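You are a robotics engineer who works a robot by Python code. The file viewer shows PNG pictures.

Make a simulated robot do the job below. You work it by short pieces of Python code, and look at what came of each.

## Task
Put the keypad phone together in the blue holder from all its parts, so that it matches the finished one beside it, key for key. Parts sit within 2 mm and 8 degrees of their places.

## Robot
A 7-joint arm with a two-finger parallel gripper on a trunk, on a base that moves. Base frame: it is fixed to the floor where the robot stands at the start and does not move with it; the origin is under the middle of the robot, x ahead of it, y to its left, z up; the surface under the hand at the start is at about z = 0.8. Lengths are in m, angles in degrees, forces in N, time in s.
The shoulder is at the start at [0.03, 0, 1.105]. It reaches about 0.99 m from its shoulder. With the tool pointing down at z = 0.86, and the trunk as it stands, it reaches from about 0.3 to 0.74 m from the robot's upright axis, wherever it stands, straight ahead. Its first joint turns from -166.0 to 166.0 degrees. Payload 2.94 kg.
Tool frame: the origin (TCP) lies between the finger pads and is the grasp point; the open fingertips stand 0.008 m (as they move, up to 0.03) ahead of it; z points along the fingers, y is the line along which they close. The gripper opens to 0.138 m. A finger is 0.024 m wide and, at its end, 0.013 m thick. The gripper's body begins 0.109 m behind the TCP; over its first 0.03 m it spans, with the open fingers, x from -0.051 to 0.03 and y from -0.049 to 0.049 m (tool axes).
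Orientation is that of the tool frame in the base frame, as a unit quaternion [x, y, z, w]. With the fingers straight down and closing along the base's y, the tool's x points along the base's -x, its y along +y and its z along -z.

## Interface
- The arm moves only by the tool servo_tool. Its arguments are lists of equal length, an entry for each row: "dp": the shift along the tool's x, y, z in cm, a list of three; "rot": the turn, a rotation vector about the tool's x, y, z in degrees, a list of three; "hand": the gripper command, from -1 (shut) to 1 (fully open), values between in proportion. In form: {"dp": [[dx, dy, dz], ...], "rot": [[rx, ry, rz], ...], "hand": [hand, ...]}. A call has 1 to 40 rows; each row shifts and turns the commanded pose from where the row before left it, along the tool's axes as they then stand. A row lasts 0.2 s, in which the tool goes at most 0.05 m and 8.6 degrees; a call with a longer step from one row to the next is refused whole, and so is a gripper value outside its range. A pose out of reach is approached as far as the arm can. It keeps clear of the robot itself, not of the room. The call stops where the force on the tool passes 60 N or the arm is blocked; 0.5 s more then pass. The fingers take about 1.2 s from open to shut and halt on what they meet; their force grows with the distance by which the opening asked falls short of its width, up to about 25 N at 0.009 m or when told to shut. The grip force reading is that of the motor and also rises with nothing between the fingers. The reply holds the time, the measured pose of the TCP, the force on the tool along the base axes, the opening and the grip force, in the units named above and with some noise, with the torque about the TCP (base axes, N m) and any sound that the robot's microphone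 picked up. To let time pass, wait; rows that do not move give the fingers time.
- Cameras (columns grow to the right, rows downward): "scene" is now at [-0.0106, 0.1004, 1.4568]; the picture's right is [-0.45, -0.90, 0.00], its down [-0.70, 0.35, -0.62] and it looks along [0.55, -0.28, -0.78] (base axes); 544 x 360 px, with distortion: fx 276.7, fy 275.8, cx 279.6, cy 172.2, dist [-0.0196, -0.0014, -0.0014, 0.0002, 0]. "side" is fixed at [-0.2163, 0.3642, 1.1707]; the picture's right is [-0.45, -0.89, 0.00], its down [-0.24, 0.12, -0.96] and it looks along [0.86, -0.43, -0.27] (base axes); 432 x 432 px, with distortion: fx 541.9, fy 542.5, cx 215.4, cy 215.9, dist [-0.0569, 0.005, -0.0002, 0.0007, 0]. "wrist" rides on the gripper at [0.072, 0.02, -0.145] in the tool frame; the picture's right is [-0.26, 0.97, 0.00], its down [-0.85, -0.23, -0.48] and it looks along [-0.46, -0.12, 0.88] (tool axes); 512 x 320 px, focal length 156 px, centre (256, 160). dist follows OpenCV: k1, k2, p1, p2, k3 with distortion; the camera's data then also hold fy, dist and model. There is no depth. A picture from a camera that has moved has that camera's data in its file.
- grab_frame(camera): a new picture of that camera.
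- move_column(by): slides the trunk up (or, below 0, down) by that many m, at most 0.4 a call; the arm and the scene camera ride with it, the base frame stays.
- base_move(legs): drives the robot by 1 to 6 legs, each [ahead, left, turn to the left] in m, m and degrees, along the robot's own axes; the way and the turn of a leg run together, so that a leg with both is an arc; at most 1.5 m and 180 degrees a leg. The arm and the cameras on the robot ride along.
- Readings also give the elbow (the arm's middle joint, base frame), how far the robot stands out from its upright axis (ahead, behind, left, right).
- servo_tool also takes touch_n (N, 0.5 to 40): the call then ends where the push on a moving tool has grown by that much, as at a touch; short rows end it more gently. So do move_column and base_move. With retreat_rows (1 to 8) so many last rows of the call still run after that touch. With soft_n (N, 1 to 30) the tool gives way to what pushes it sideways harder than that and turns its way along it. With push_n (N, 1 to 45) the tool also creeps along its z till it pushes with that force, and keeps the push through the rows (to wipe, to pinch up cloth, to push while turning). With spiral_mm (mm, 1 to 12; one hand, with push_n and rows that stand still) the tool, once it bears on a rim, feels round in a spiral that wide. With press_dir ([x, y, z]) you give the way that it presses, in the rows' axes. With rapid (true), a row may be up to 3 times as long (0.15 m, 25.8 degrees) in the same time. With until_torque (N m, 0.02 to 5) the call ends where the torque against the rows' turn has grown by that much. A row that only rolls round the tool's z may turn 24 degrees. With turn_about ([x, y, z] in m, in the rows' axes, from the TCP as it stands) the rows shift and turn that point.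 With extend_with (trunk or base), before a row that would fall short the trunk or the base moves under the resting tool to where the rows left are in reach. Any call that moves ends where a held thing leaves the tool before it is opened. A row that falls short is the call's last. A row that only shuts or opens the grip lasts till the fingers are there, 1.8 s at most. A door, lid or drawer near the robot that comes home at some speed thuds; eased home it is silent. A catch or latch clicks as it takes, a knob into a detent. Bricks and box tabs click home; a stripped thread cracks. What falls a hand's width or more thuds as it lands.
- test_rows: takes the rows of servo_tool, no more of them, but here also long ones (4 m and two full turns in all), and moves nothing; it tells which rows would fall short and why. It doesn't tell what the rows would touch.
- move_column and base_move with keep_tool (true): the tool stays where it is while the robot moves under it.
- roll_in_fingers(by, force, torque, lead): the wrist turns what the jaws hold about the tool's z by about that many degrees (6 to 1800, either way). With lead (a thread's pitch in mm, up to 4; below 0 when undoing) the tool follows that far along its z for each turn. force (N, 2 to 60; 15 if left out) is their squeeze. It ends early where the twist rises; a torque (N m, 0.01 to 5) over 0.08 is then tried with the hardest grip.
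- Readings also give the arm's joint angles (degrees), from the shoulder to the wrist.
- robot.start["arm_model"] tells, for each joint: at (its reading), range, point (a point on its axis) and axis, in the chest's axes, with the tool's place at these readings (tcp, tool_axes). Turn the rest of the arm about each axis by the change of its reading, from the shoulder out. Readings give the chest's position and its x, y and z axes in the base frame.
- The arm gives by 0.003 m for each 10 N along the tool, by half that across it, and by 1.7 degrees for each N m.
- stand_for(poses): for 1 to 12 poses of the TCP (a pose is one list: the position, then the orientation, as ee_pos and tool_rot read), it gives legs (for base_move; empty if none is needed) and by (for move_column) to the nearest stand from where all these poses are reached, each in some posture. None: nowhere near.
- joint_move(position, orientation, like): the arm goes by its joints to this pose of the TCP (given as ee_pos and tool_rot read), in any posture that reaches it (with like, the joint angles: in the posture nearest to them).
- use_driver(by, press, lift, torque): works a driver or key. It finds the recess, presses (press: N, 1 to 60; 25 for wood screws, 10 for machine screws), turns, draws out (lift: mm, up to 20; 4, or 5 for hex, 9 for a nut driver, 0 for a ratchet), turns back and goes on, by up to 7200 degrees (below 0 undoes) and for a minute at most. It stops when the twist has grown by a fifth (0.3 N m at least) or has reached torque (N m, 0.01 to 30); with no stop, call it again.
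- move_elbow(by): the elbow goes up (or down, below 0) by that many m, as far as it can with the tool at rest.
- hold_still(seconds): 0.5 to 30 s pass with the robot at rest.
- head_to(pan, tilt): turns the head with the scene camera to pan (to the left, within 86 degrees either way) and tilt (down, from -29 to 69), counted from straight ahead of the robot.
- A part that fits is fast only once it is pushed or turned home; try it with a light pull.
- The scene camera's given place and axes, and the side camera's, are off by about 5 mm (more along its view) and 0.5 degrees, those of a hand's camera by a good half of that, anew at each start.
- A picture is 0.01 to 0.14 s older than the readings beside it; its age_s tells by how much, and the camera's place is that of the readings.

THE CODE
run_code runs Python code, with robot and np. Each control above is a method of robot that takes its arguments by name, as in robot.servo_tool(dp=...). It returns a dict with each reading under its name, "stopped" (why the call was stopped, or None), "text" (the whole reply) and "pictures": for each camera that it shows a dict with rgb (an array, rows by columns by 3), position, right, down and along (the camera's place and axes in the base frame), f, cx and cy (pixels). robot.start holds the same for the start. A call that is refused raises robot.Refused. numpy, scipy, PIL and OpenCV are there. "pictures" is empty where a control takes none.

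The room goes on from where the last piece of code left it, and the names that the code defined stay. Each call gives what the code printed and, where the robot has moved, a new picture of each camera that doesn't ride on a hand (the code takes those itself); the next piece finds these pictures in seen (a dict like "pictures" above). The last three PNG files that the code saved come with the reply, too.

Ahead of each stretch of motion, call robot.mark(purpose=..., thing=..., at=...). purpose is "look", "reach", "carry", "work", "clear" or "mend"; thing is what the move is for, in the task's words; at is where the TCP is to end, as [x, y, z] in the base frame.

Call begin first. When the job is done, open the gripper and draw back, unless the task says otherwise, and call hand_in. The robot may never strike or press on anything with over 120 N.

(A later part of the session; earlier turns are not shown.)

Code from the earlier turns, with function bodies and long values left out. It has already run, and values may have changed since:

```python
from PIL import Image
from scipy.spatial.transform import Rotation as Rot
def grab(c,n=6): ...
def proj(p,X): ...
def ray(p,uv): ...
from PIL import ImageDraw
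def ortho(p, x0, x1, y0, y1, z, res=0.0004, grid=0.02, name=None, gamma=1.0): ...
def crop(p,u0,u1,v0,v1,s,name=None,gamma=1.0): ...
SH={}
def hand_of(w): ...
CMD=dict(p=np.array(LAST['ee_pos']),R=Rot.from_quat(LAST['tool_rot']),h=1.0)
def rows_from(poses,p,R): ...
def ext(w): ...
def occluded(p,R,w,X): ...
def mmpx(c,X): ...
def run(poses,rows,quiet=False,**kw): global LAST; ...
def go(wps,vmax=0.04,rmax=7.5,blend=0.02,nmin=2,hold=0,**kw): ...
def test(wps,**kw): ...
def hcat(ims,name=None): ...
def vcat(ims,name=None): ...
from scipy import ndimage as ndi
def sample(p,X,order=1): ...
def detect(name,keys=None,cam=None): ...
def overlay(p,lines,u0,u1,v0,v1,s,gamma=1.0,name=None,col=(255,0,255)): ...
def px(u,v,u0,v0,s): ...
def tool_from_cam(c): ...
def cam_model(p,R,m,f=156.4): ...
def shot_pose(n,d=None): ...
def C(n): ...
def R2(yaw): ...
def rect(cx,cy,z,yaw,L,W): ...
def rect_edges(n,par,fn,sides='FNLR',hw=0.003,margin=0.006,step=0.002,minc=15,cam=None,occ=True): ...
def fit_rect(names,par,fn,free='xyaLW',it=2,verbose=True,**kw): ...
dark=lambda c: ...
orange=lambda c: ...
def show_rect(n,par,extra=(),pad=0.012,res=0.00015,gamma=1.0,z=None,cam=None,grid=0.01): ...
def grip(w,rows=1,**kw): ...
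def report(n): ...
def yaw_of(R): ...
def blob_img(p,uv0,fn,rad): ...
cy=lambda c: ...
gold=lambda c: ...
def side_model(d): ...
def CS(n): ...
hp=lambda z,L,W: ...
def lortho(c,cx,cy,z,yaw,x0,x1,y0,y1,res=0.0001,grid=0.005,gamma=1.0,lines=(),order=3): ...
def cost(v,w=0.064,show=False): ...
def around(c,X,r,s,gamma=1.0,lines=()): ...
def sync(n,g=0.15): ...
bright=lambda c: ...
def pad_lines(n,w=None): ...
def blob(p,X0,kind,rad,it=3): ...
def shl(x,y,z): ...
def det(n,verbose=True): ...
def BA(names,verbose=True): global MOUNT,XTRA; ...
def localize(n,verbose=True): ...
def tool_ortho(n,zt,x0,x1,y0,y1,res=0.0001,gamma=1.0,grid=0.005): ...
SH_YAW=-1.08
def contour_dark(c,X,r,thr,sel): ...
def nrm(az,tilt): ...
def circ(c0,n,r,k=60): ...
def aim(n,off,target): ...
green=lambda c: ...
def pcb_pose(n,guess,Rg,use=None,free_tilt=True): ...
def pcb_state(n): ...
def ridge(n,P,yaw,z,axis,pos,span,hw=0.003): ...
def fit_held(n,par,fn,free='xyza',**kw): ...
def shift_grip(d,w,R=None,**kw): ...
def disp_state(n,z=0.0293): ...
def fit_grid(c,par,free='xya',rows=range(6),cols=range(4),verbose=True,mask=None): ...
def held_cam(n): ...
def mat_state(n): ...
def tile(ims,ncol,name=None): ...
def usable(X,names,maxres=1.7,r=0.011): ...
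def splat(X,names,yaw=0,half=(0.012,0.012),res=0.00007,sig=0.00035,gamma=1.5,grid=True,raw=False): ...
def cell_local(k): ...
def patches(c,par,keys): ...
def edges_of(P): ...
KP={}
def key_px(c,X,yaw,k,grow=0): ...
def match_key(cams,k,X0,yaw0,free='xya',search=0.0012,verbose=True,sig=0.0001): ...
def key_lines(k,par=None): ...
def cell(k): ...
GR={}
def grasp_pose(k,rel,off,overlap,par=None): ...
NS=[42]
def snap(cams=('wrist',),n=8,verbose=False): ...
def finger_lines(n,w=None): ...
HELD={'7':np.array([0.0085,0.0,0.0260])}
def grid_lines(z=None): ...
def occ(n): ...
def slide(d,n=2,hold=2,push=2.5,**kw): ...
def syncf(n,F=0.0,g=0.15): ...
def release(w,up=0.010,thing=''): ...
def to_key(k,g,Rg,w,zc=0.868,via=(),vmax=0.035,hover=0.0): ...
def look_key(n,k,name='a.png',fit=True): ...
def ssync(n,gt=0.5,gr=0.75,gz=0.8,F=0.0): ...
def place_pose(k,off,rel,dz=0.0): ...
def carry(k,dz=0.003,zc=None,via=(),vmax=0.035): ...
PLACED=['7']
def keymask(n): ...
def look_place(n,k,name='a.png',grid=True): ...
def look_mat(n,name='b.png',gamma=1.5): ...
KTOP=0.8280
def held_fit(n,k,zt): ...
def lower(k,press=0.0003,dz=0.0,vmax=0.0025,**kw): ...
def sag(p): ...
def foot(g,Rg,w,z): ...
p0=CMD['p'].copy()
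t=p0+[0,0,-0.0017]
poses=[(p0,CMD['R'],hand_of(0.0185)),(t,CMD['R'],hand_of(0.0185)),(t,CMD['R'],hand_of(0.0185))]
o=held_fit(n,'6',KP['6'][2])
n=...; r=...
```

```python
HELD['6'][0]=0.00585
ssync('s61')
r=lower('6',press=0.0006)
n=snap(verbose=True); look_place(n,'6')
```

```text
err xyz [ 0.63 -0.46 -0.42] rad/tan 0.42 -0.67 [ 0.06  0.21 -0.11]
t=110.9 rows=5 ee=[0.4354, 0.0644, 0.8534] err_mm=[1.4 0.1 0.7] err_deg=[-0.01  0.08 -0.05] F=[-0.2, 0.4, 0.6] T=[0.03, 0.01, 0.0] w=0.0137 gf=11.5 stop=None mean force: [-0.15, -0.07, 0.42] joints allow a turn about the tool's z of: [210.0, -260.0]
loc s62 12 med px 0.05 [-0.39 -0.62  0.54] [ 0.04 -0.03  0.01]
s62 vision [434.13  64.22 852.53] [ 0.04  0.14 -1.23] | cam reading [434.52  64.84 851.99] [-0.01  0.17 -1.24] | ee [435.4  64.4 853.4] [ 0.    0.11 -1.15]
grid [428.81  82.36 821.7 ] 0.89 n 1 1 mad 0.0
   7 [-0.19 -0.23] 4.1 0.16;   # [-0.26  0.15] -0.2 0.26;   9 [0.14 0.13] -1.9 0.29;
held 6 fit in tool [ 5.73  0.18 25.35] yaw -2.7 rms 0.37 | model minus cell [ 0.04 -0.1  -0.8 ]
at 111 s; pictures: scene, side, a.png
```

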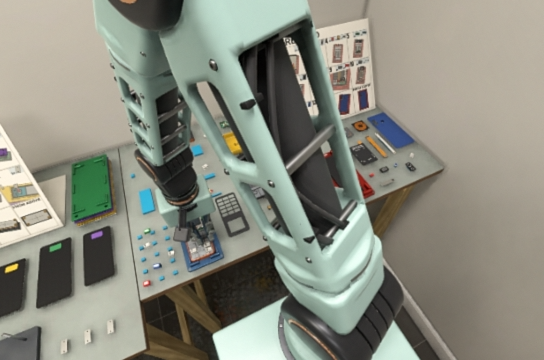

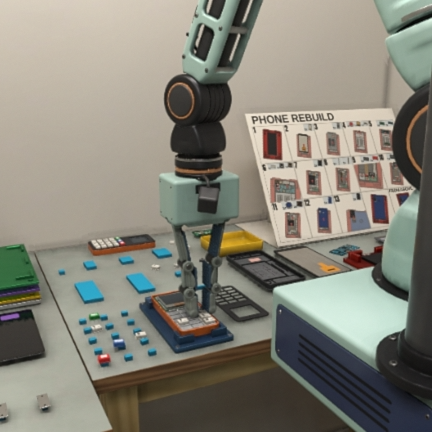

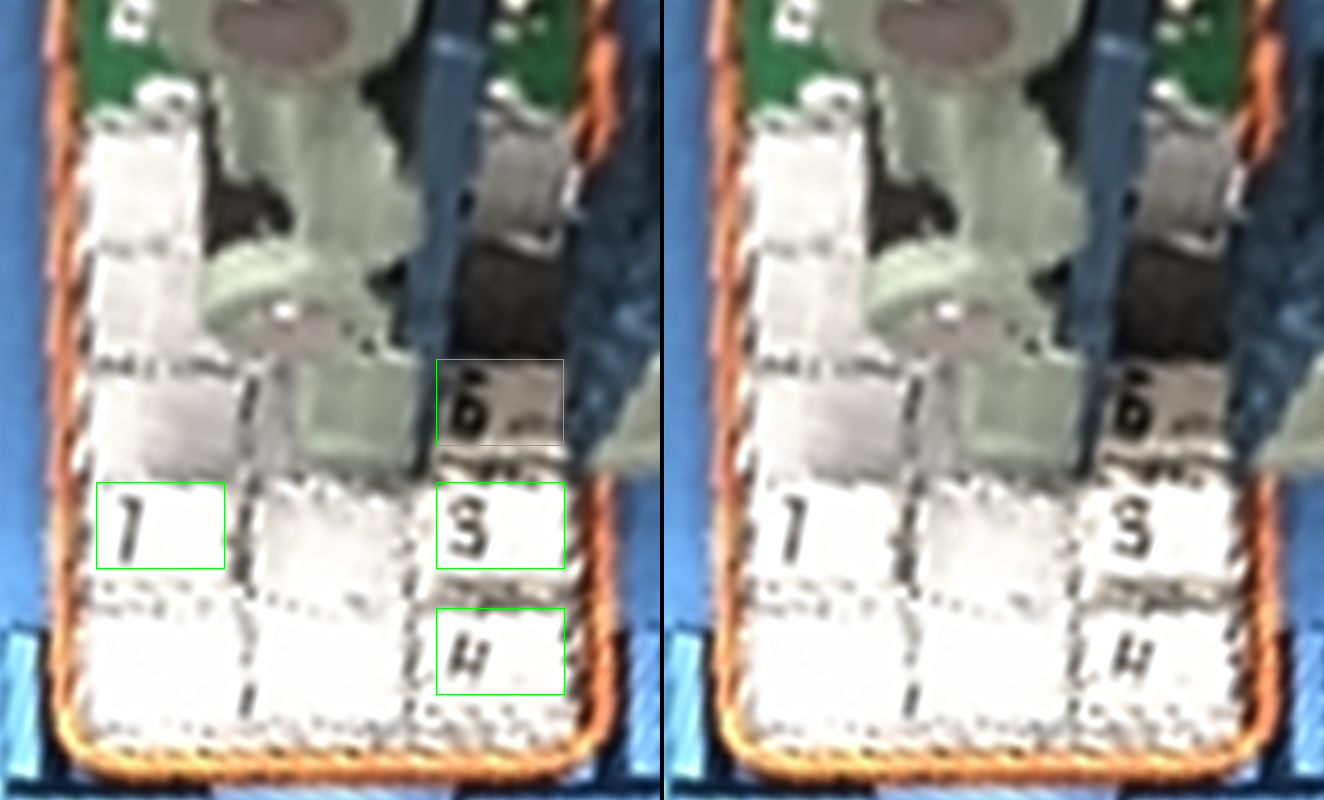

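```python
FIRST={'7':48,'#':52,'9':56}
def key3d(k,last=999,maxres=1.9,verbose=True):
    X=np.r_[cell(k)[:2],KTOP]; names=[f's{i}' for i in range(FIRST[k],min(NS[0],last+1))]
    us=[a for a,b in usable(X,names,maxres=maxres,r=0.0065)]
    q,e=match_key([C(u) for u in us],k,X,SH_YAW,free='xyza',search=0.0006,verbose=False)
    if verbose: print(k,((q[:3]-X)*1000).round(2),'z',round(q[2]*1000,2),'yaw',round(q[3],1),'rms',round(e,2),us)
    return q
for k in('7','#','9'): key3d(k)
ims=[]
c=C('s56')
for k in('7','9'):
    x=cell(k)[0]+0.0050; yy=np.arange(0.012,-0.012,-0.00004); zz=np.arange(0.833,0.815,-0.00004); Y,Z=np.meshgrid(yy,zz)
    im=sample(c,np.stack([x+0*Y,cell(k)[1]+Y,Z],-1),3); I=Image.fromarray(np.clip(im,0,255).astype(np.uint8)); d=ImageDraw.Draw(I)
    for z in np.arange(0.816,0.833,0.002): d.text((0,(0.833-z)/0.00004-5),f'{z*1000:.0f}',fill=(255,0,0)); [d.line([u,(0.833-z)/0.00004,u+4,(0.833-z)/0.00004],fill=(255,0,255)) for u in range(30,600,50)]
    ims.append(I)
hcat(ims).save('a.png')
```

```text
7 [-0.04 -0.    0.01] z 828.01 yaw -0.1 rms 0.63 ['s48', 's49', 's52', 's53', 's56', 's57', 's58', 's59', 's60', 's61', 's62']
# [-0.27  0.16 -0.29] z 827.71 yaw -0.9 rms 0.62 ['s52', 's53', 's54', 's55', 's56', 's57', 's58', 's59', 's60', 's61', 's62']
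9 [-0.29  0.01  0.6 ] z 828.6 yaw -5.2 rms 0.68 ['s56', 's57', 's58', 's59', 's60', 's61', 's62']
at 111 s; pictures: a.png
```

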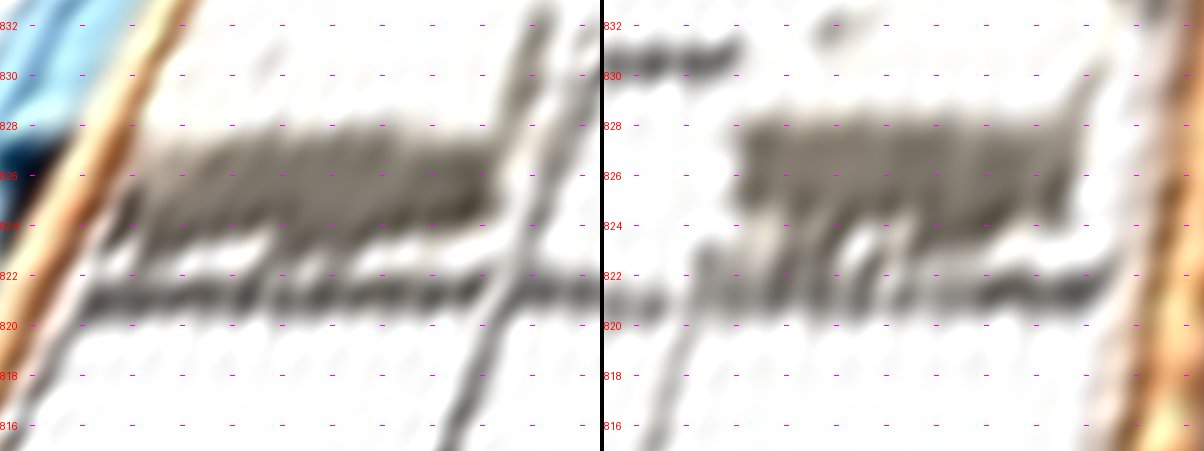

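```python
def splat_plane(O,e1,e2,names,h1,h2,res=0.00005,sig=0.0003,gamma=1.0,lab=None):
    """picture right = e1, up = e2"""
    O=np.array(O); e1=np.array(e1,float); e2=np.array(e2,float); nn=np.cross(e1,e2); W_=int(2*h1/res); H_=int(2*h2/res); acc=np.zeros((H_,W_,3)); wt=np.zeros((H_,W_))
    for n in names:
        c=C(n); u,v=proj(c,O).round().astype(int); vv,uu=np.mgrid[max(0,v-60):min(320,v+60),max(0,u-60):min(512,u+60)]
        d=ray(c,np.stack([uu,vv],-1)); t=((O-c['position'])@nn)/(d@nn); Q=c['position']+d*t[...,None]-O
        j=np.round((Q@e1+h1)/res).astype(int); i=np.round((h2-Q@e2)/res).astype(int); ok=(i>=0)&(i<H_)&(j>=0)&(j<W_)
        np.add.at(acc,(i[ok],j[ok]),c['rgb'][vv[ok],uu[ok]]); np.add.at(wt,(i[ok],j[ok]),1)
    s=sig/res; F=lambda a,s:ndi.gaussian_filter(a,(s,s)+(0,)*(a.ndim-2))
    im=(F(acc,s)+0.03*F(acc,2.5*s))/((F(wt,s)+0.03*F(wt,2.5*s))[...,None]+1e-12)
    I=Image.fromarray((255*(np.clip(im,0,255)/255)**gamma).astype(np.uint8)); d=ImageDraw.Draw(I)
    for z in np.arange(np.ceil((O[2]-h2)/0.002)*0.002,O[2]+h2,0.002):
        v=(O[2]+h2-z)/res; d.text((0,v-5),f'{z*1000:.0f}',fill=(255,0,0))
        for a in np.arange(-0.04,0.041,0.005): u=(a+h1)/res; d.line([u-2,v,u+2,v],fill=(255,0,255))
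    return I
ex=R2(SH_YAW)@[1,0,0]; ey=R2(SH_YAW)@[0,1,0]; ez=np.array([0,0,1.])
O=cell('8')+ex*0.005+[0,0,0.825]
i1=splat_plane(O,-ey,ez,['s56','s57','s58','s59','s60'],0.033,0.009,sig=0.00035)
O=cell('#')+ex*0.005+[0,0,0.825]
i2=splat_plane(O,-ey,ez,['s56','s57','s58','s59','s60'],0.011,0.009,sig=0.00035)
i3=splat_plane(cell('7')+ey*0.0072+[0,0,0.825],ex,ez,['s52','s53','s48','s49'],0.011,0.009,sig=0.00035)
i4=splat_plane(cell('#')+ey*0.0072+[0,0,0.825],ex,ez,['s52','s53'],0.011,0.009,sig=0.00035)
vcat([i1,hcat([i2,i3,i4])]).save('a.png')
```

```text
at 111 s; pictures: a.png
```

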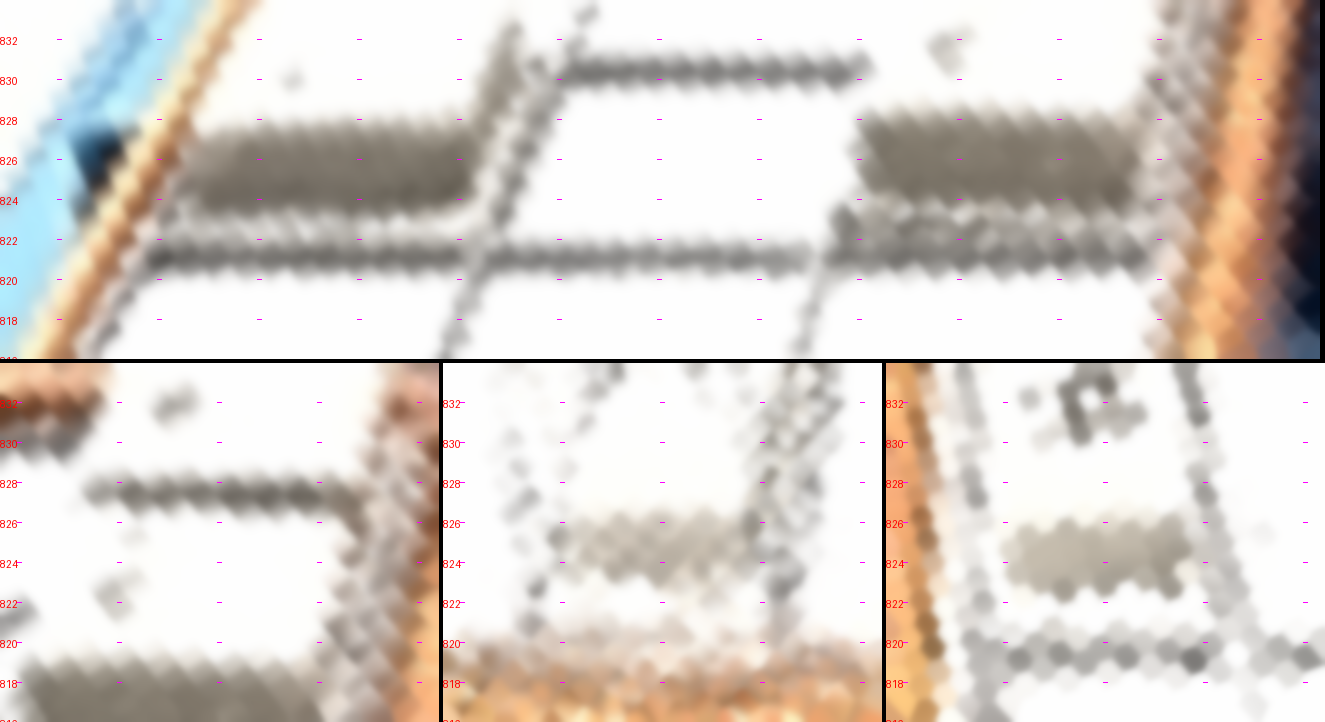

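```python
ALLN=lambda:[k for k in SH if k.startswith('s') and k[1:].isdigit() and int(k[1:])>=3]
ims=[]
for nm,X in (('L',[0.764,-0.058,0.8056]),('M',[0.801,-0.044,0.8056]),('N',[0.454,-0.258,0.8056]),('O',[0.436,-0.60,0.8056])):
    us=usable(X,ALLN(),maxres=6,r=0.009); us.sort(key=lambda a:a[1]); print(nm,[(a,round(b,2)) for a,b in us[:12]])
    row=[lortho(C(a),X[0],X[1],X[2],0,-0.02,0.02,-0.02,0.02,res=0.00016,grid=0.01,gamma=2.0) for a,b in us[:5]]
    if row: ims.append(hcat(row))
vcat(ims).save('a.png')
```

```text
L [('s60', np.float64(0.82)), ('s59', np.float64(0.82)), ('s57', np.float64(0.82)), ('s58', np.float64(0.83)), ('s56', np.float64(0.86)), ('s28', np.float64(1.55)), ('s29', np.float64(1.55))]
M []
N [('s31', np.float64(1.72)), ('s32', np.float64(1.72)), ('s33', np.float64(1.73)), ('s34', np.float64(1.73)), ('s30', np.float64(1.73)), ('s8', np.float64(1.89)), ('s6', np.float64(1.9)), ('s7', np.float64(1.91)), ('s5', np.float64(1.93)), ('s25', np.float64(1.98)), ('s27', np.float64(1.98)), ('s26', np.float64(1.99))]
O []
at 111 s; pictures: a.png
```

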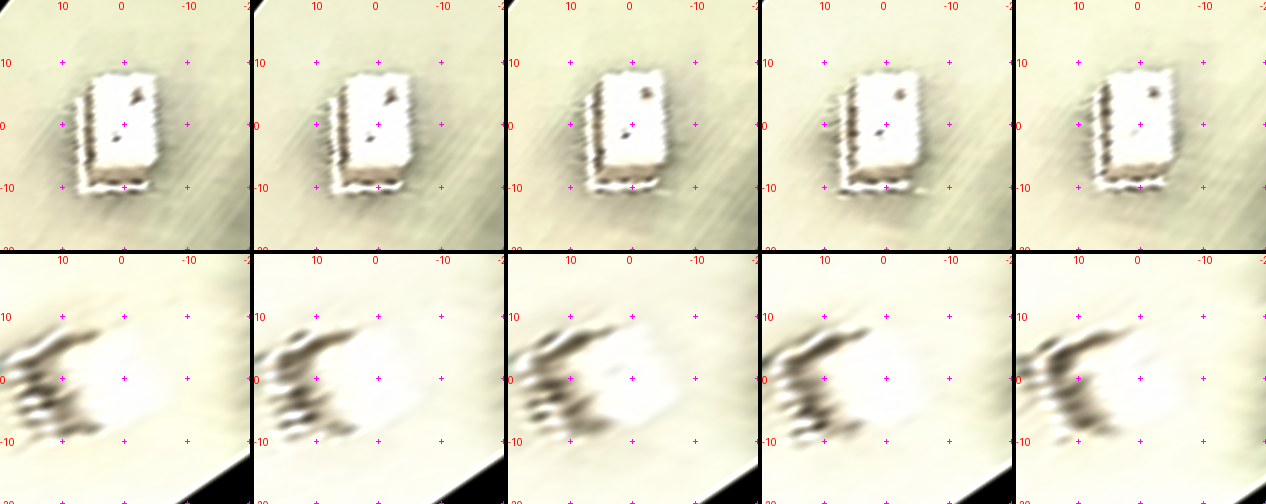

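```python
KTOP=0.8278; FIRST['6']=63
names=['s56','s57','s58','s59','s60']
q,e=match_key([C(a) for a in names],'*',[0.7645,-0.0578,0.8056],-93,free='xy')
KP['*']=np.array([0.7645,-0.0578,0.8056,-93.])
ssync('s62'); PLACED.append('6')
release(0.0175,thing='key 6')
g,Rg=grasp_pose('*',0,(-0.006,0),0.0037); print(g)
def sag(p): d=np.array(p)-CMD['p']; return np.array([0,0,0.002*np.clip(d[0],-0.13,0.13)+0.002*np.clip(d[1],-0.15,0.15)])
r=to_key('*',g,Rg,0.021,hover=0.006,vmax=0.04)
n=snap(verbose=True); look_key(n,'*')
overlay(C(n),[],0,512,0,320,2.5,gamma=1.6).save('c.png')
```

```text
* [765.85 -58.36 805.6 ] yaw -93.0 rms 0.47 views 5
err xyz [ 0.1  -0.13 -0.22] rad/tan 0.05 -0.16 [ 0.03  0.11 -0.13]
t=111.5 rows=1 ee=[0.4354, 0.0645, 0.8534] err_mm=[1.3 0.2 0.8] err_deg=[-0.01  0.07 -0.03] F=[-0.6, 0.2, 0.2] T=[-0.02, -0.03, -0.01] w=0.0176 gf=0.1 stop=None mean force: [0.07, 0.22, -0.02] joints allow a turn about the tool's z of: [210.0, -260.0]
[ 0.76481402 -0.05180822  0.8310021 ]
t=115.1 rows=16 ee=[0.7659, -0.0515, 0.8353] err_mm=[ 1.1  0.3 -1.7] err_deg=[0.   0.16 0.25] F=[-0.5, 0.2, -0.8] T=[0.01, -0.02, 0.01] w=0.021 gf=0.2 stop=None joints allow a turn about the tool's z of: [100.0, -290.0]
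loc s63 18 med px 0.09 [-0.08  0.19 -1.04] [ 0.01 -0.17  0.17]
s63 vision [764.83 -50.8  836.37] [  0.01  -0.06 -92.77] | cam reading [764.91 -50.99 837.41] [ -0.14   0.06 -92.94] | ee [765.9 -51.5 835.3] [ -0.13   0.13 -92.75]
* [766.12 -58.59 805.6 ] yaw -87.5 rms 0.37 views 1
KP in tool [-6.99 -0.02 30.77] overlap -1.67
at 115 s; pictures: scene, side, a.png, c.png
```

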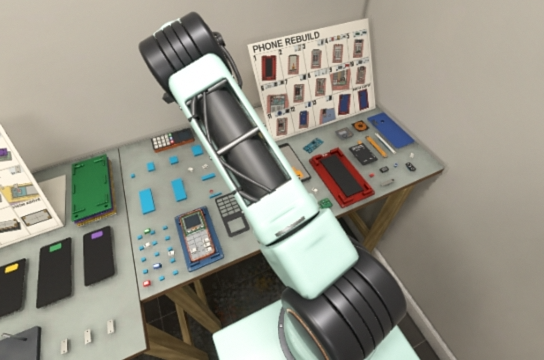

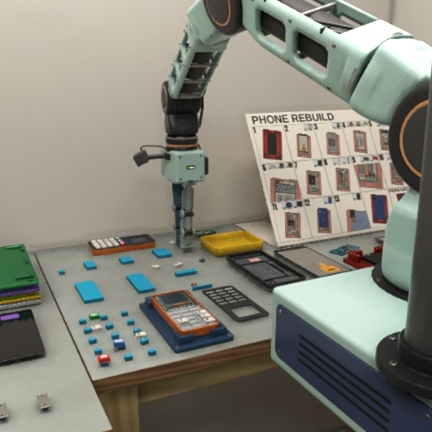

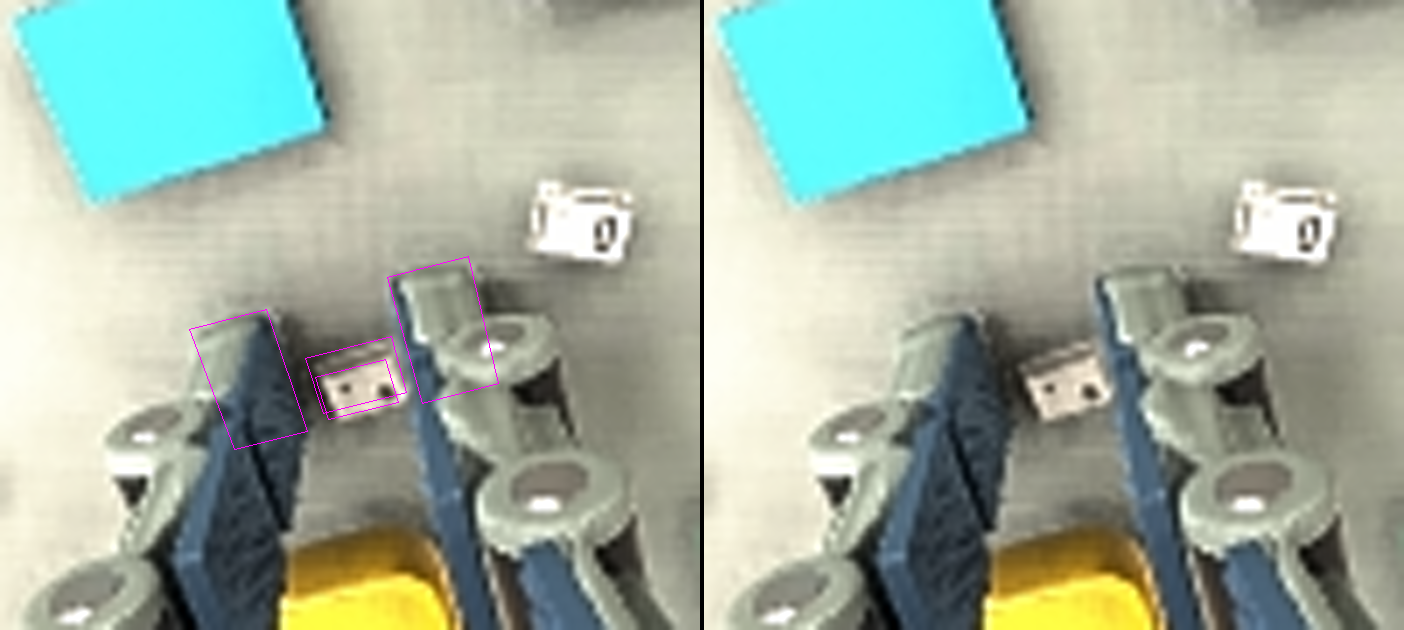

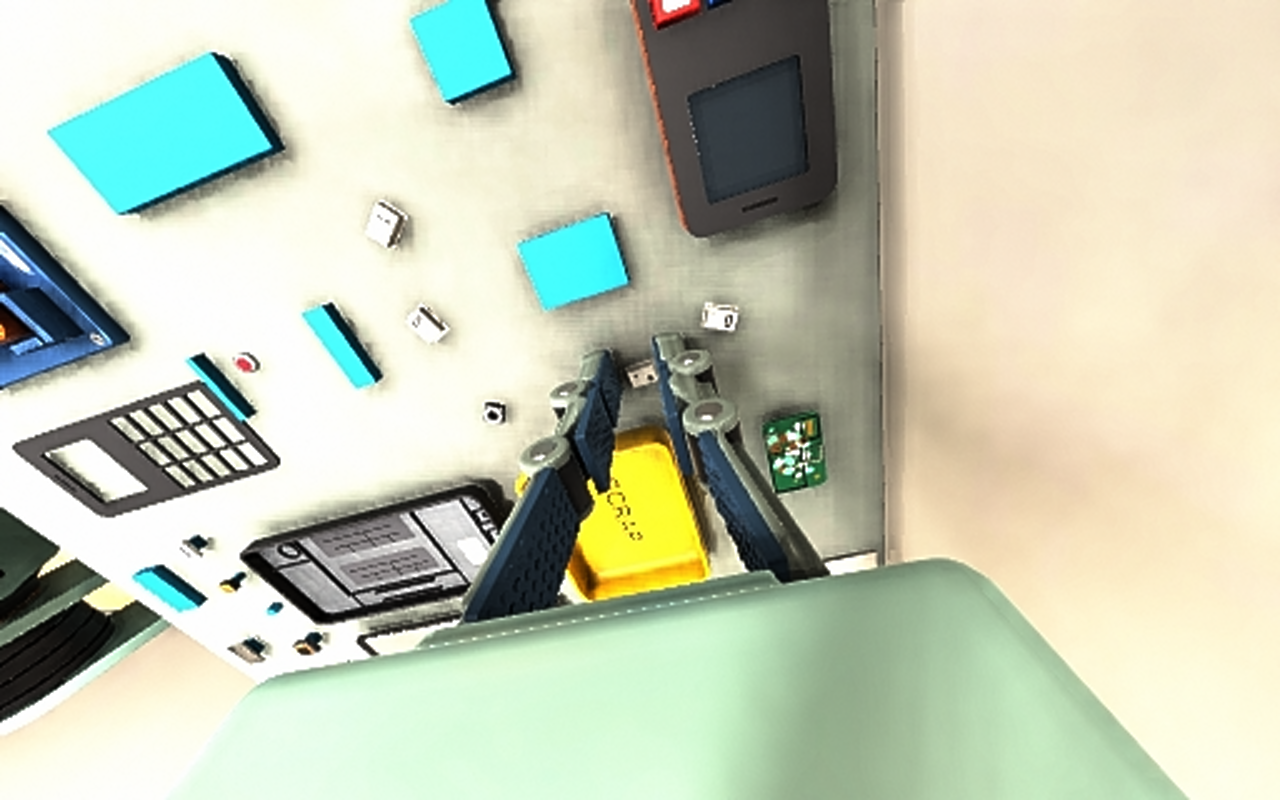

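```python
c=C('s63')
ims=[lortho(c,0.7655,-0.0584,0.8056,-92,-0.012,0.012,-0.012,0.012,res=0.00005,grid=0.005,gamma=1.0,lines=[rect(0.7655,-0.0584,0.8056,-92,0.0086,0.0128)])]
ims.append(splat([0.7655,-0.0584,0.8056],['s56','s57','s58','s59','s60'],yaw=-92,res=0.00005,sig=0.0003))
q0,e=match_key([c],'0',[0.8015,-0.044,0.8056],-115,search=0.003)
ims.append(lortho(c,q0[0],q0[1],0.8056,q0[3],-0.012,0.012,-0.012,0.012,res=0.00005,grid=0.005,gamma=1.5,lines=[rect(*q0,0.0086,0.0128)]))
hcat(ims).save('a.png')
q,e=match_key([C(a) for a in ['s56','s57','s58','s59','s60','s63']],'*',[0.766,-0.0584,0.8056],-92,free='xyz')
```

```text
0 [800.32 -46.59 805.6 ] yaw -140.8 rms 0.94 views 1
* [766.03 -58.52 805.51] yaw -92.0 rms 0.46 views 6
at 115 s; pictures: a.png
```

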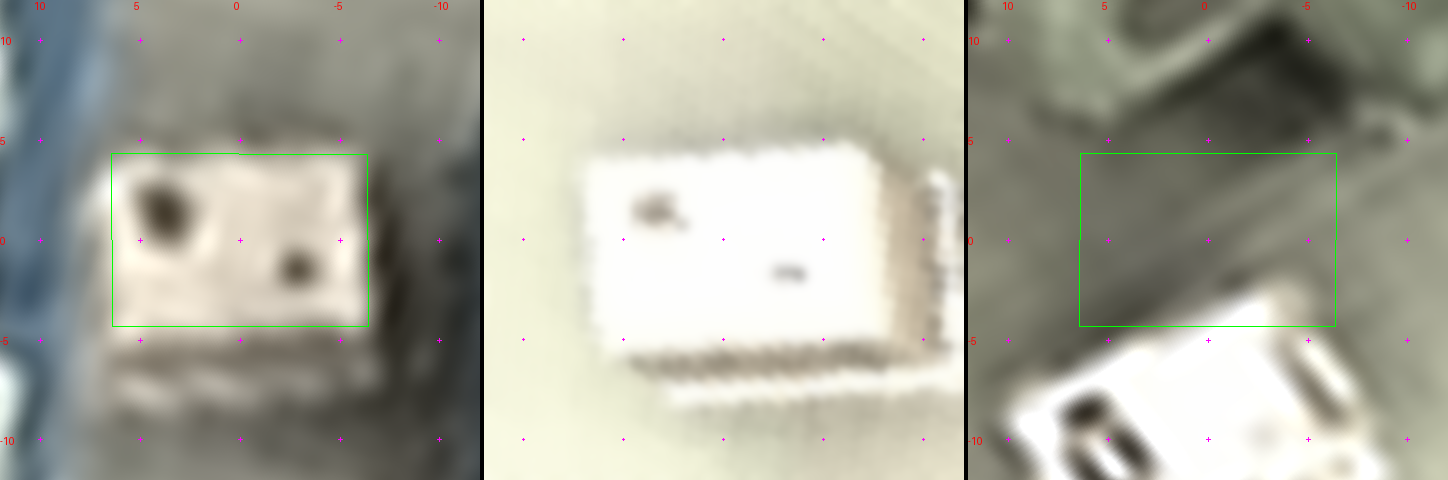

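```python
KP['*']=np.array([0.7660,-0.05835,0.80555,-89.8])
X0=np.array([0.80032,-0.04659,0.8056])+R2(-140.8)@[-0.010,0.0015,0]
KP['0'],e=match_key([C('s63')],'0',X0,-112,search=0.0015)
def descend_grip(k,n,g,Rg,wcmd=0.0095,lo=0.0031,hi=0.0046,tol=0.001,gt=0.5,gr=0.6):
    ssync(n,gt=gt,gr=gr); Rt=Rot.from_rotvec([0,0,(Rg*shot_pose(n)[1].inv()).as_rotvec()[2]])*CMD['R']
    z1=max(g[2]+0.004,CMD['p'][2]-0.0015) if CMD['p'][2]>g[2]+0.004 else CMD['p'][2]
    r=go([(np.r_[g[:2],z1],Rt,None),(g,Rt,None)],vmax=0.005,blend=0.001,touch_n=2.5,quiet=True)
    n=snap(verbose=True); look_key(n,k,fit=False)
    p,R=shot_pose(n); o=R.inv().apply(KP[k][:3]-p); ov=ext(GR[k]['w'])+0.0002-o[2]
    if not r['stopped'] and abs(o[1])<tol and lo<ov<hi:
        r=grip(wcmd); n=snap(verbose=True); look_key(n,k,fit=False); o=held_fit(n,k,KP[k][2]); HELD[k]=np.array([o[0],0.0001,o[2]])
        return n,r,True
    return n,r,False
g,Rg=grasp_pose('*',0,(-0.006,0),0.0039)
n,r,ok=descend_grip('*','s63',g,Rg)
```

```text
0 [808.95 -42.54 805.6 ] yaw -115.2 rms 0.25 views 1
err xyz [ 0.02  1.01 -0.66] rad/tan 0.04 1.01 [-0.04 -0.04  0.23]
t=116.2 rows=4 ee=[0.7662, -0.0513, 0.8311] err_mm=[0.2 1.1 0.3] err_deg=[-0.08  0.09 -0.  ] F=[0.6, -0.7, 0.5] T=[-0.01, 0.01, -0.05] w=0.021 gf=0.0 stop=None joints allow a turn about the tool's z of: [100.0, -290.0]
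loc s64 18 med px 0.09 [-0.7   0.09 -0.9 ] [-0.   -0.14  0.13]
s64 vision [765.08 -51.46 831.3 ] [ -0.02  -0.06 -90.06] | cam reading [765.78 -51.55 832.2 ] [ -0.13   0.05 -90.19] | ee [766.2 -51.3 831.1] [ -0.13   0.   -90.  ]
KP in tool [-6.87  0.92 25.75] overlap 3.36
t=116.9 rows=1 ee=[0.7662, -0.0513, 0.831] err_mm=[0.2 1.1 0.2] err_deg=[-0.08  0.09 -0.  ] F=[-0.1, -0.5, 0.0] T=[-0.01, 0.0, 0.01] w=0.0144 gf=10.8 stop=None mean force: [-0.2, -0.16, -0.51] joints allow a turn about the tool's z of: [100.0, -290.0]
loc s65 18 med px 0.08 [-0.68  0.04 -0.98] [ 0.01 -0.14  0.12]
s65 vision [765.09 -51.5  831.21] [ -0.    -0.05 -90.07] | cam reading [765.77 -51.54 832.19] [ -0.12   0.06 -90.19] | ee [766.2 -51.3 831. ] [ -0.13   0.   -90.  ]
KP in tool [-6.83  0.91 25.67] overlap 3.44
* [765.86 -57.83 805.55] yaw -106.7 rms 0.68 views 1
in tool [-6.32  0.77 25.67]
at 117 s; pictures: scene, side, a.png
```

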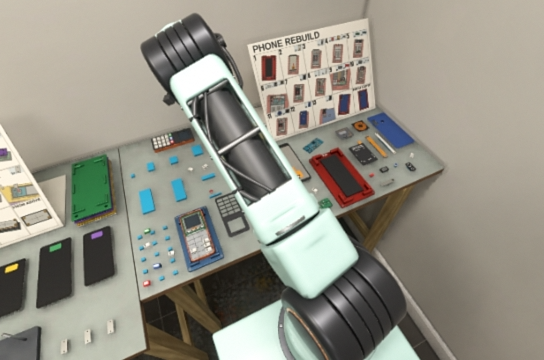

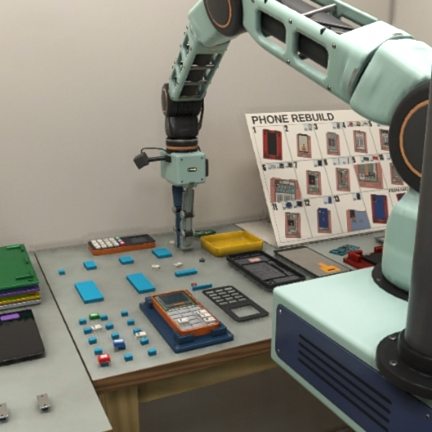

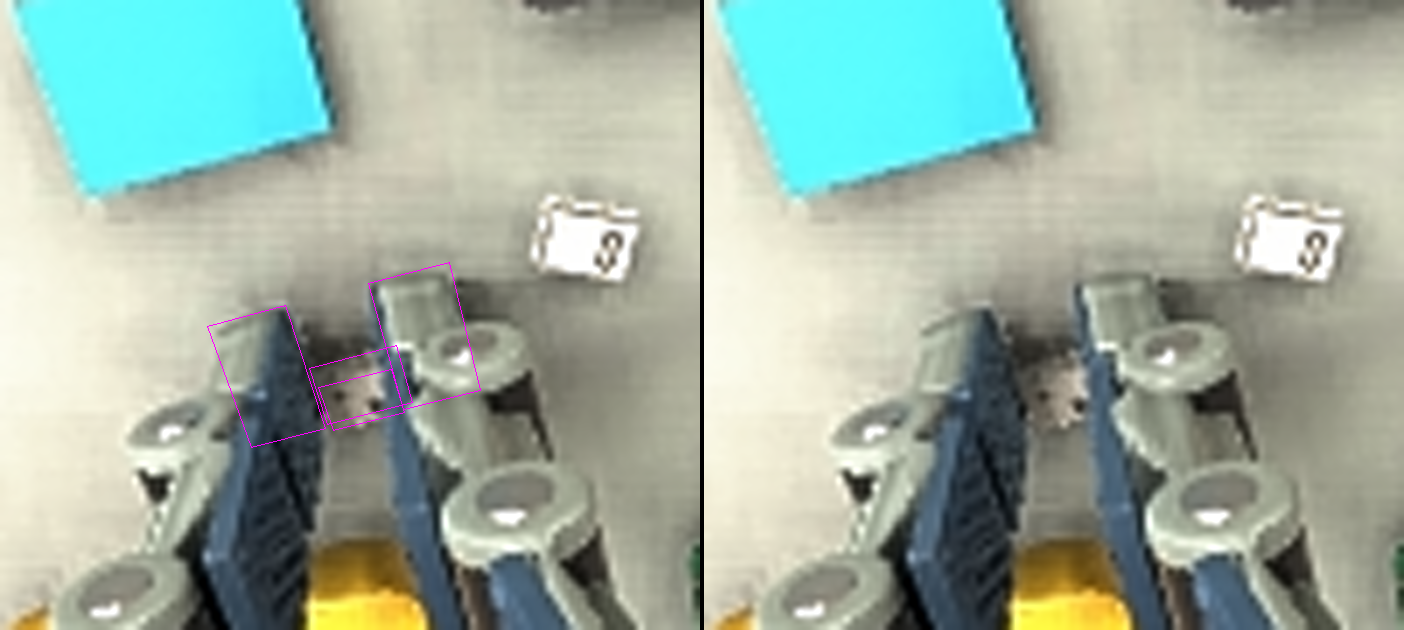

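```python
HELD['*']=np.array([-0.00685,0.0001,0.02567])
ssync('s65'); r=carry('*',dz=0.004,vmax=0.04); n=snap(verbose=True); look_place(n,'*','b.png')
hcat([tool_ortho(m,0.02567,-0.003,0.016,-0.011,0.011,res=0.00005,gamma=0.8) for m in('s64','s65',n)]).save('a.png')
```

```text
err xyz [-0.89  0.85  0.46] rad/tan -0.87 0.87 [-0.03 -0.02 -0.07]
t=120.5 rows=16 ee=[0.3976, 0.1003, 0.857] err_mm=[ 0.8  1.2 -0.5] err_deg=[-0.11  0.34 -0.18] F=[-0.3, -0.3, -0.6] T=[0.03, 0.01, -0.02] w=0.0144 gf=10.0 stop=None joints allow a turn about the tool's z of: [200.0, -270.0]
loc s66 7 med px 0.07 [-0.5   0.91 -1.3 ] [ 0.07 -0.03  0.11]
s66 vision [396.66  98.41 856.86] [ 0.02  0.35 -1.25] | cam reading [397.16  97.49 858.16] [-0.05  0.37 -1.35] | ee [397.6 100.3 857. ] [-0.11  0.34 -1.26]
no grid

held * fit in tool [-7.04  0.03 25.67] yaw 0.5 rms 0.66 | model minus cell [-0.3  -0.65  3.35]
at 121 s; pictures: scene, side, b.png, a.png
```

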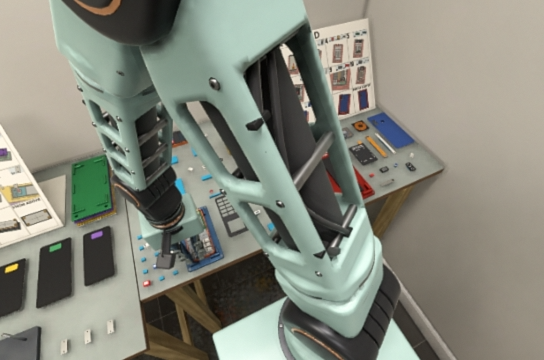

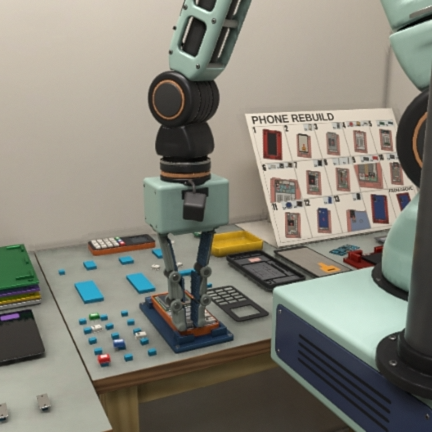

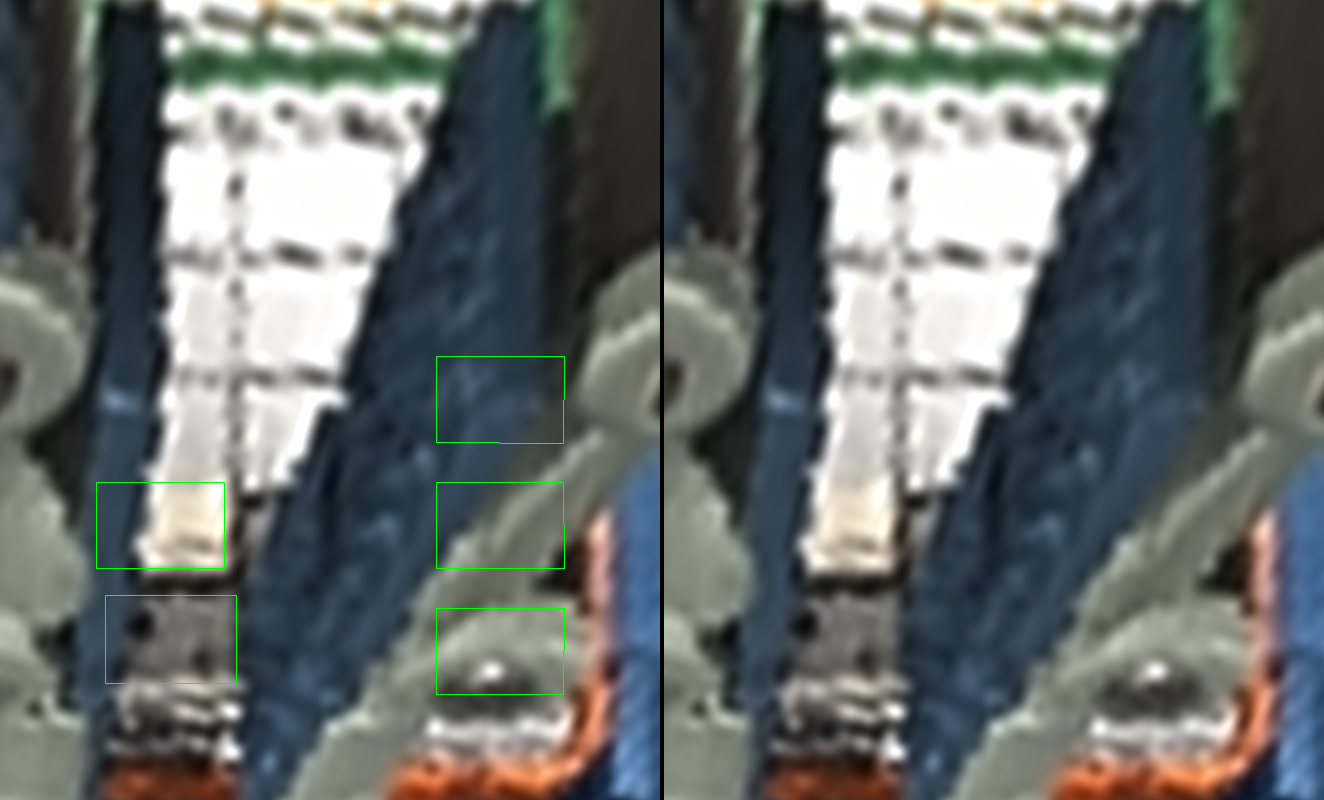

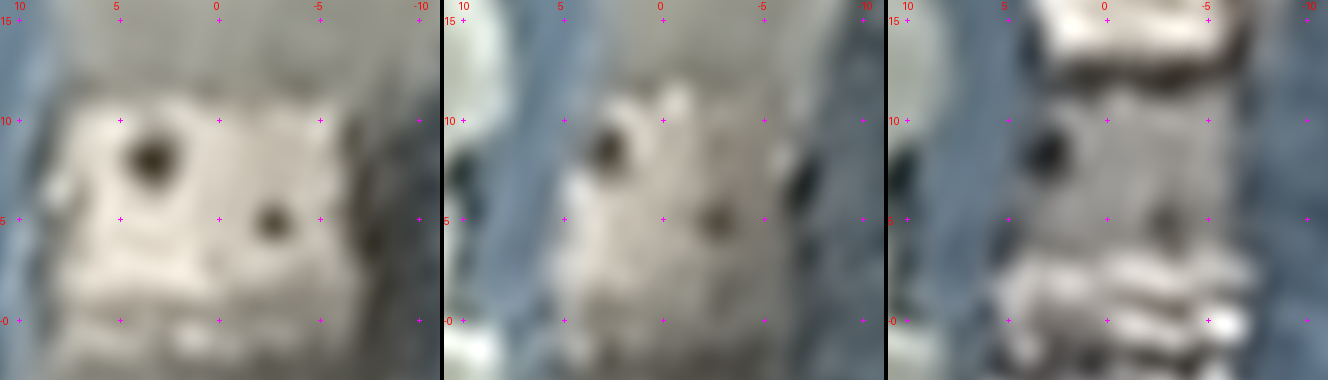

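```python
HELD['*'][0]=-0.0066
ssync('s66')
r=lower('*',press=0.0008)
n=snap(verbose=True); look_place(n,'*')
```

```text
err xyz [-0.14 -0.64 -0.65] rad/tan -0.44 -0.49 [ 0.02  0.35 -0.17]
t=121.6 rows=5 ee=[0.3979, 0.099, 0.8532] err_mm=[ 0.8 -0.   0.5] err_deg=[-0.12  0.18 -0.27] F=[-0.8, 0.5, 0.1] T=[-0.01, 0.01, 0.03] w=0.0144 gf=10.7 stop=None mean force: [-0.27, -0.45, 0.08] joints allow a turn about the tool's z of: [200.0, -270.0]
loc s67 8 med px 0.06 [-0.5  -0.11  0.07] [ 0.03 -0.05  0.1 ]
s67 vision [397.02  98.54 853.62] [ 0.1   0.29 -1.28] | cam reading [397.52  98.66 853.55] [ 0.07  0.34 -1.39] | ee [397.9  99.  853.2] [-0.11  0.23 -1.38]
no grid

held * fit in tool [-6.35  0.71 25.67] yaw -16.5 rms 0.71 | model minus cell [-0.17 -0.48  0.11]
at 122 s; pictures: scene, side, a.png
```

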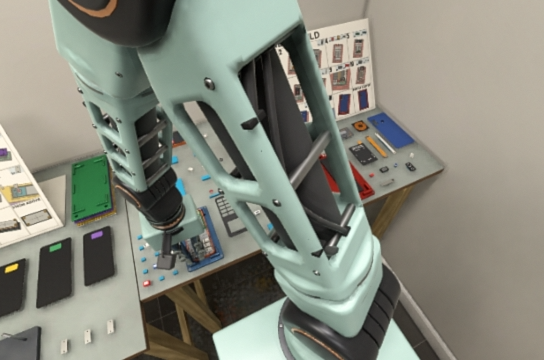

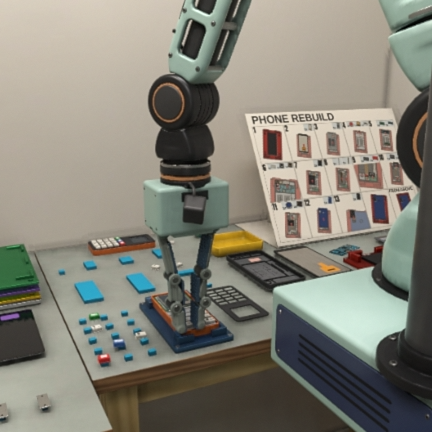

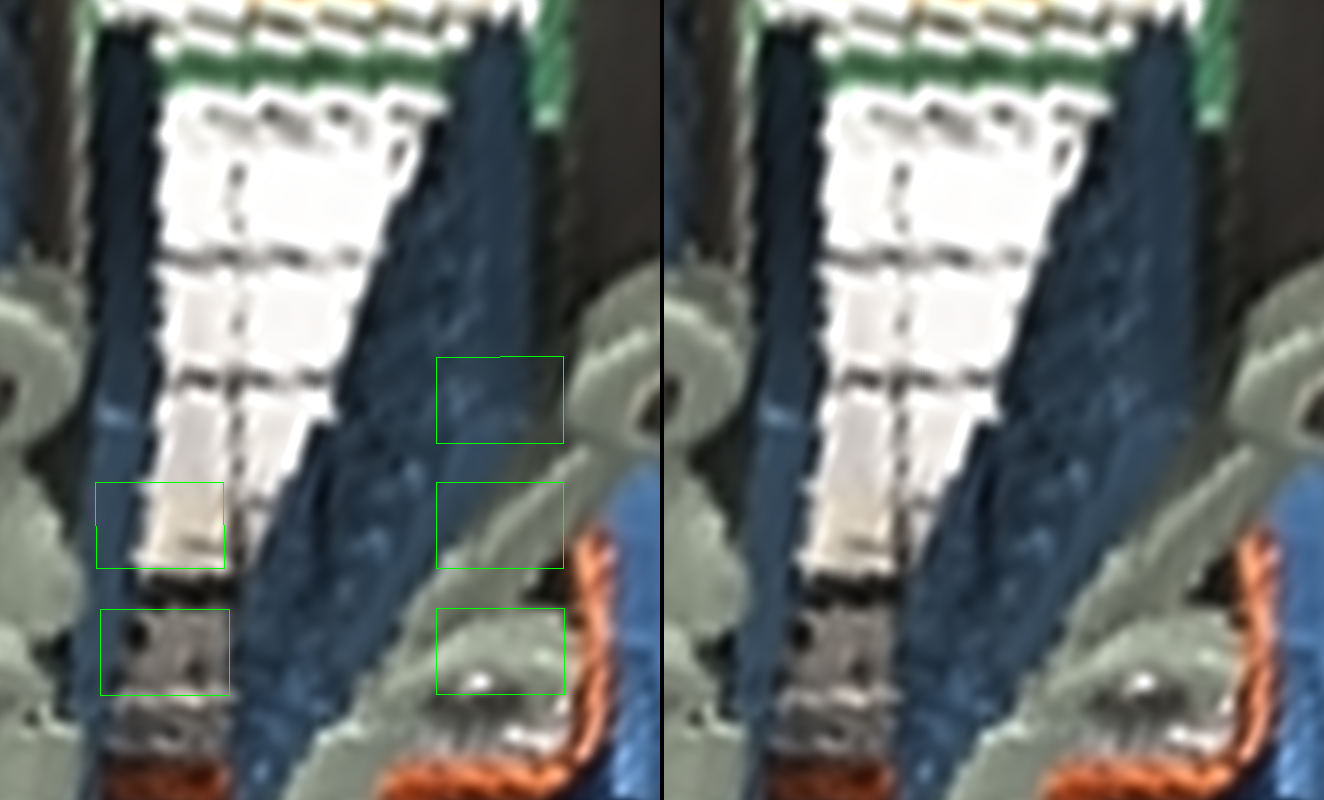

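```python
def nudge(d,hold=2,**kw):
    p=CMD['p']+np.array(d); poses=[(p,CMD['R'],CMD['h'])]*(1+hold)
    return run(poses,rows_from(poses,CMD['p'],CMD['R']),quiet=True,**kw)
ssync('s67')
r=nudge([0,0.0001,-0.001])
n=snap(verbose=True); look_place(n,'*')
```

```text
err xyz [-0.04 -0.5   0.95] rad/tan -0.28 -0.42 [ 0.1   0.24 -0.18]
t=122.3 rows=3 ee=[0.3973, 0.0993, 0.8525] err_mm=[0.3 0.3 0.2] err_deg=[-0.13  0.14 -0.24] F=[-0.7, 0.6, 0.5] T=[0.0, 0.01, 0.01] w=0.0144 gf=10.5 stop=None mean force: [-0.24, 0.11, 0.53] joints allow a turn about the tool's z of: [200.0, -270.0]
loc s68 8 med px 0.06 [-0.32 -0.66  0.19] [-0.   -0.04  0.11]
s68 vision [396.99  98.68 852.46] [ 0.02  0.22 -1.34] | cam reading [397.31  99.34 852.27] [ 0.02  0.26 -1.45] | ee [397.3  99.3 852.5] [-0.11  0.23 -1.38]
no grid

held * fit in tool [-6.41  0.66 25.67] yaw -14.3 rms 0.67 | model minus cell [-0.16 -0.38 -1.03]
at 122 s; pictures: scene, side, a.png
```

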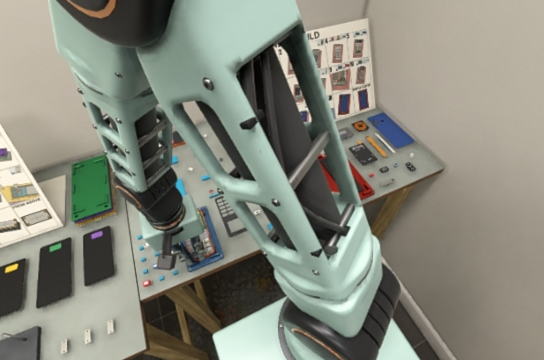

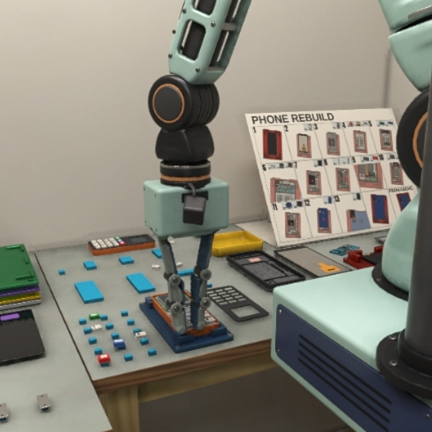

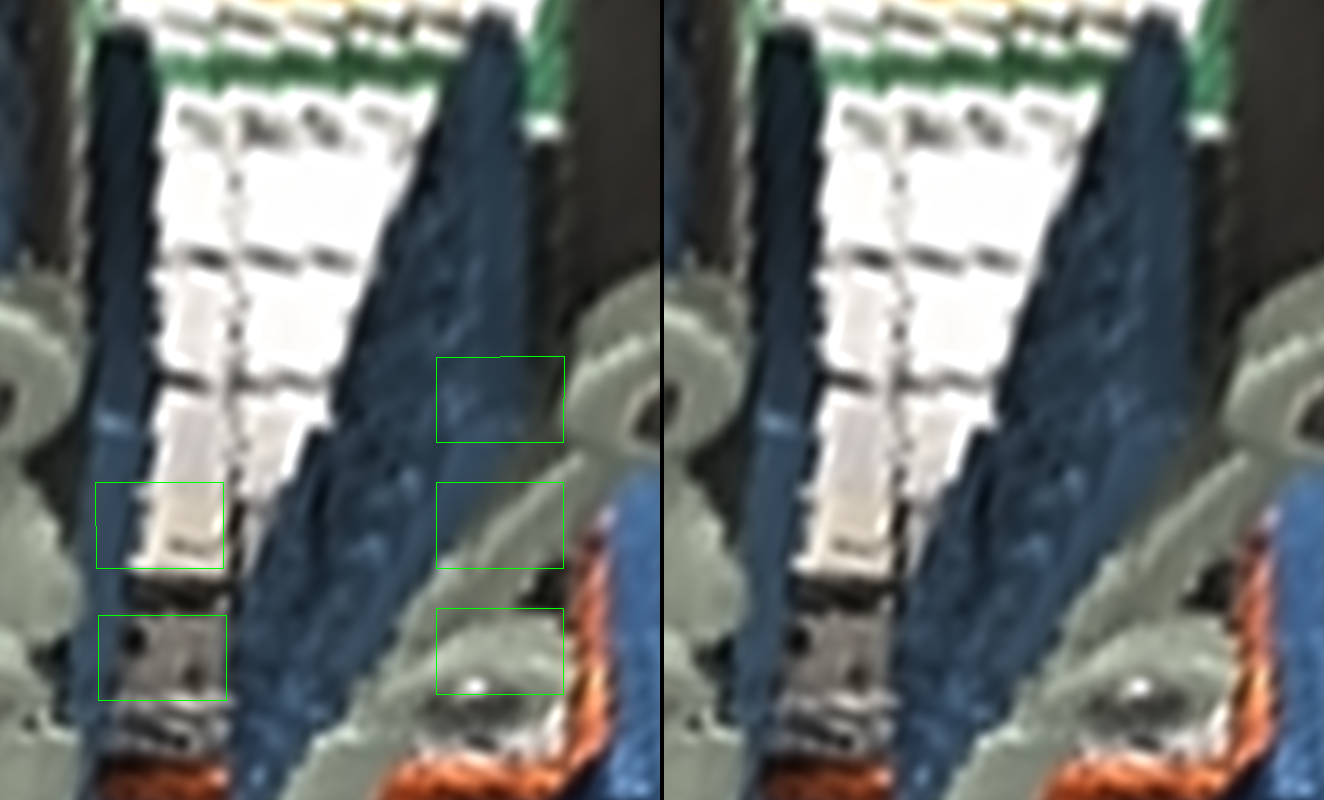

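```python
X=np.array([0.454,-0.258,0.8056])
us=usable(X,ALLN(),maxres=6,r=0.009); us.sort(key=lambda a:a[1]); print([(a,round(b,2)) for a,b in us])
i1=splat(X,[a for a,b in us[:16]],half=(0.02,0.02),res=0.0001,sig=0.0005,gamma=3)
best=us[0][0]
i2=ortho(C(best),0.37,0.55,-0.35,-0.17,0.802,res=0.0003,grid=0.02,gamma=2)
hcat([i1,i2]).save('a.png')
sc=grab('scene',8)
ortho(sc,0.33,0.75,-0.72,-0.10,0.802,res=0.0005,grid=0.05).save('b.png')
crop(sc,300,460,100,240,7).save('c.png')
```

```text
[('s31', np.float64(1.72)), ('s32', np.float64(1.72)), ('s33', np.float64(1.73)), ('s34', np.float64(1.73)), ('s30', np.float64(1.73)), ('s8', np.float64(1.89)), ('s6', np.float64(1.9)), ('s7', np.float64(1.91)), ('s5', np.float64(1.93)), ('s25', np.float64(1.98)), ('s27', np.float64(1.98)), ('s26', np.float64(1.99)), ('s62', np.float64(2.02)), ('s61', np.float64(2.02)), ('s24', np.float64(2.03)), ('s55', np.float64(2.09)), ('s54', np.float64(2.09)), ('s39', np.float64(2.12)), ('s40', np.float64(2.12)), ('s41', np.float64(2.12)), ('s38', np.float64(2.13)), ('s37', np.float64(2.14)), ('s51', np.float64(2.16)), ('s50', np.float64(2.18)), ('s67', np.float64(2.3)), ('s68', np.float64(2.3)), ('s66', np.float64(2.31))]
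at 122 s; pictures: a.png, b.png, c.png
```

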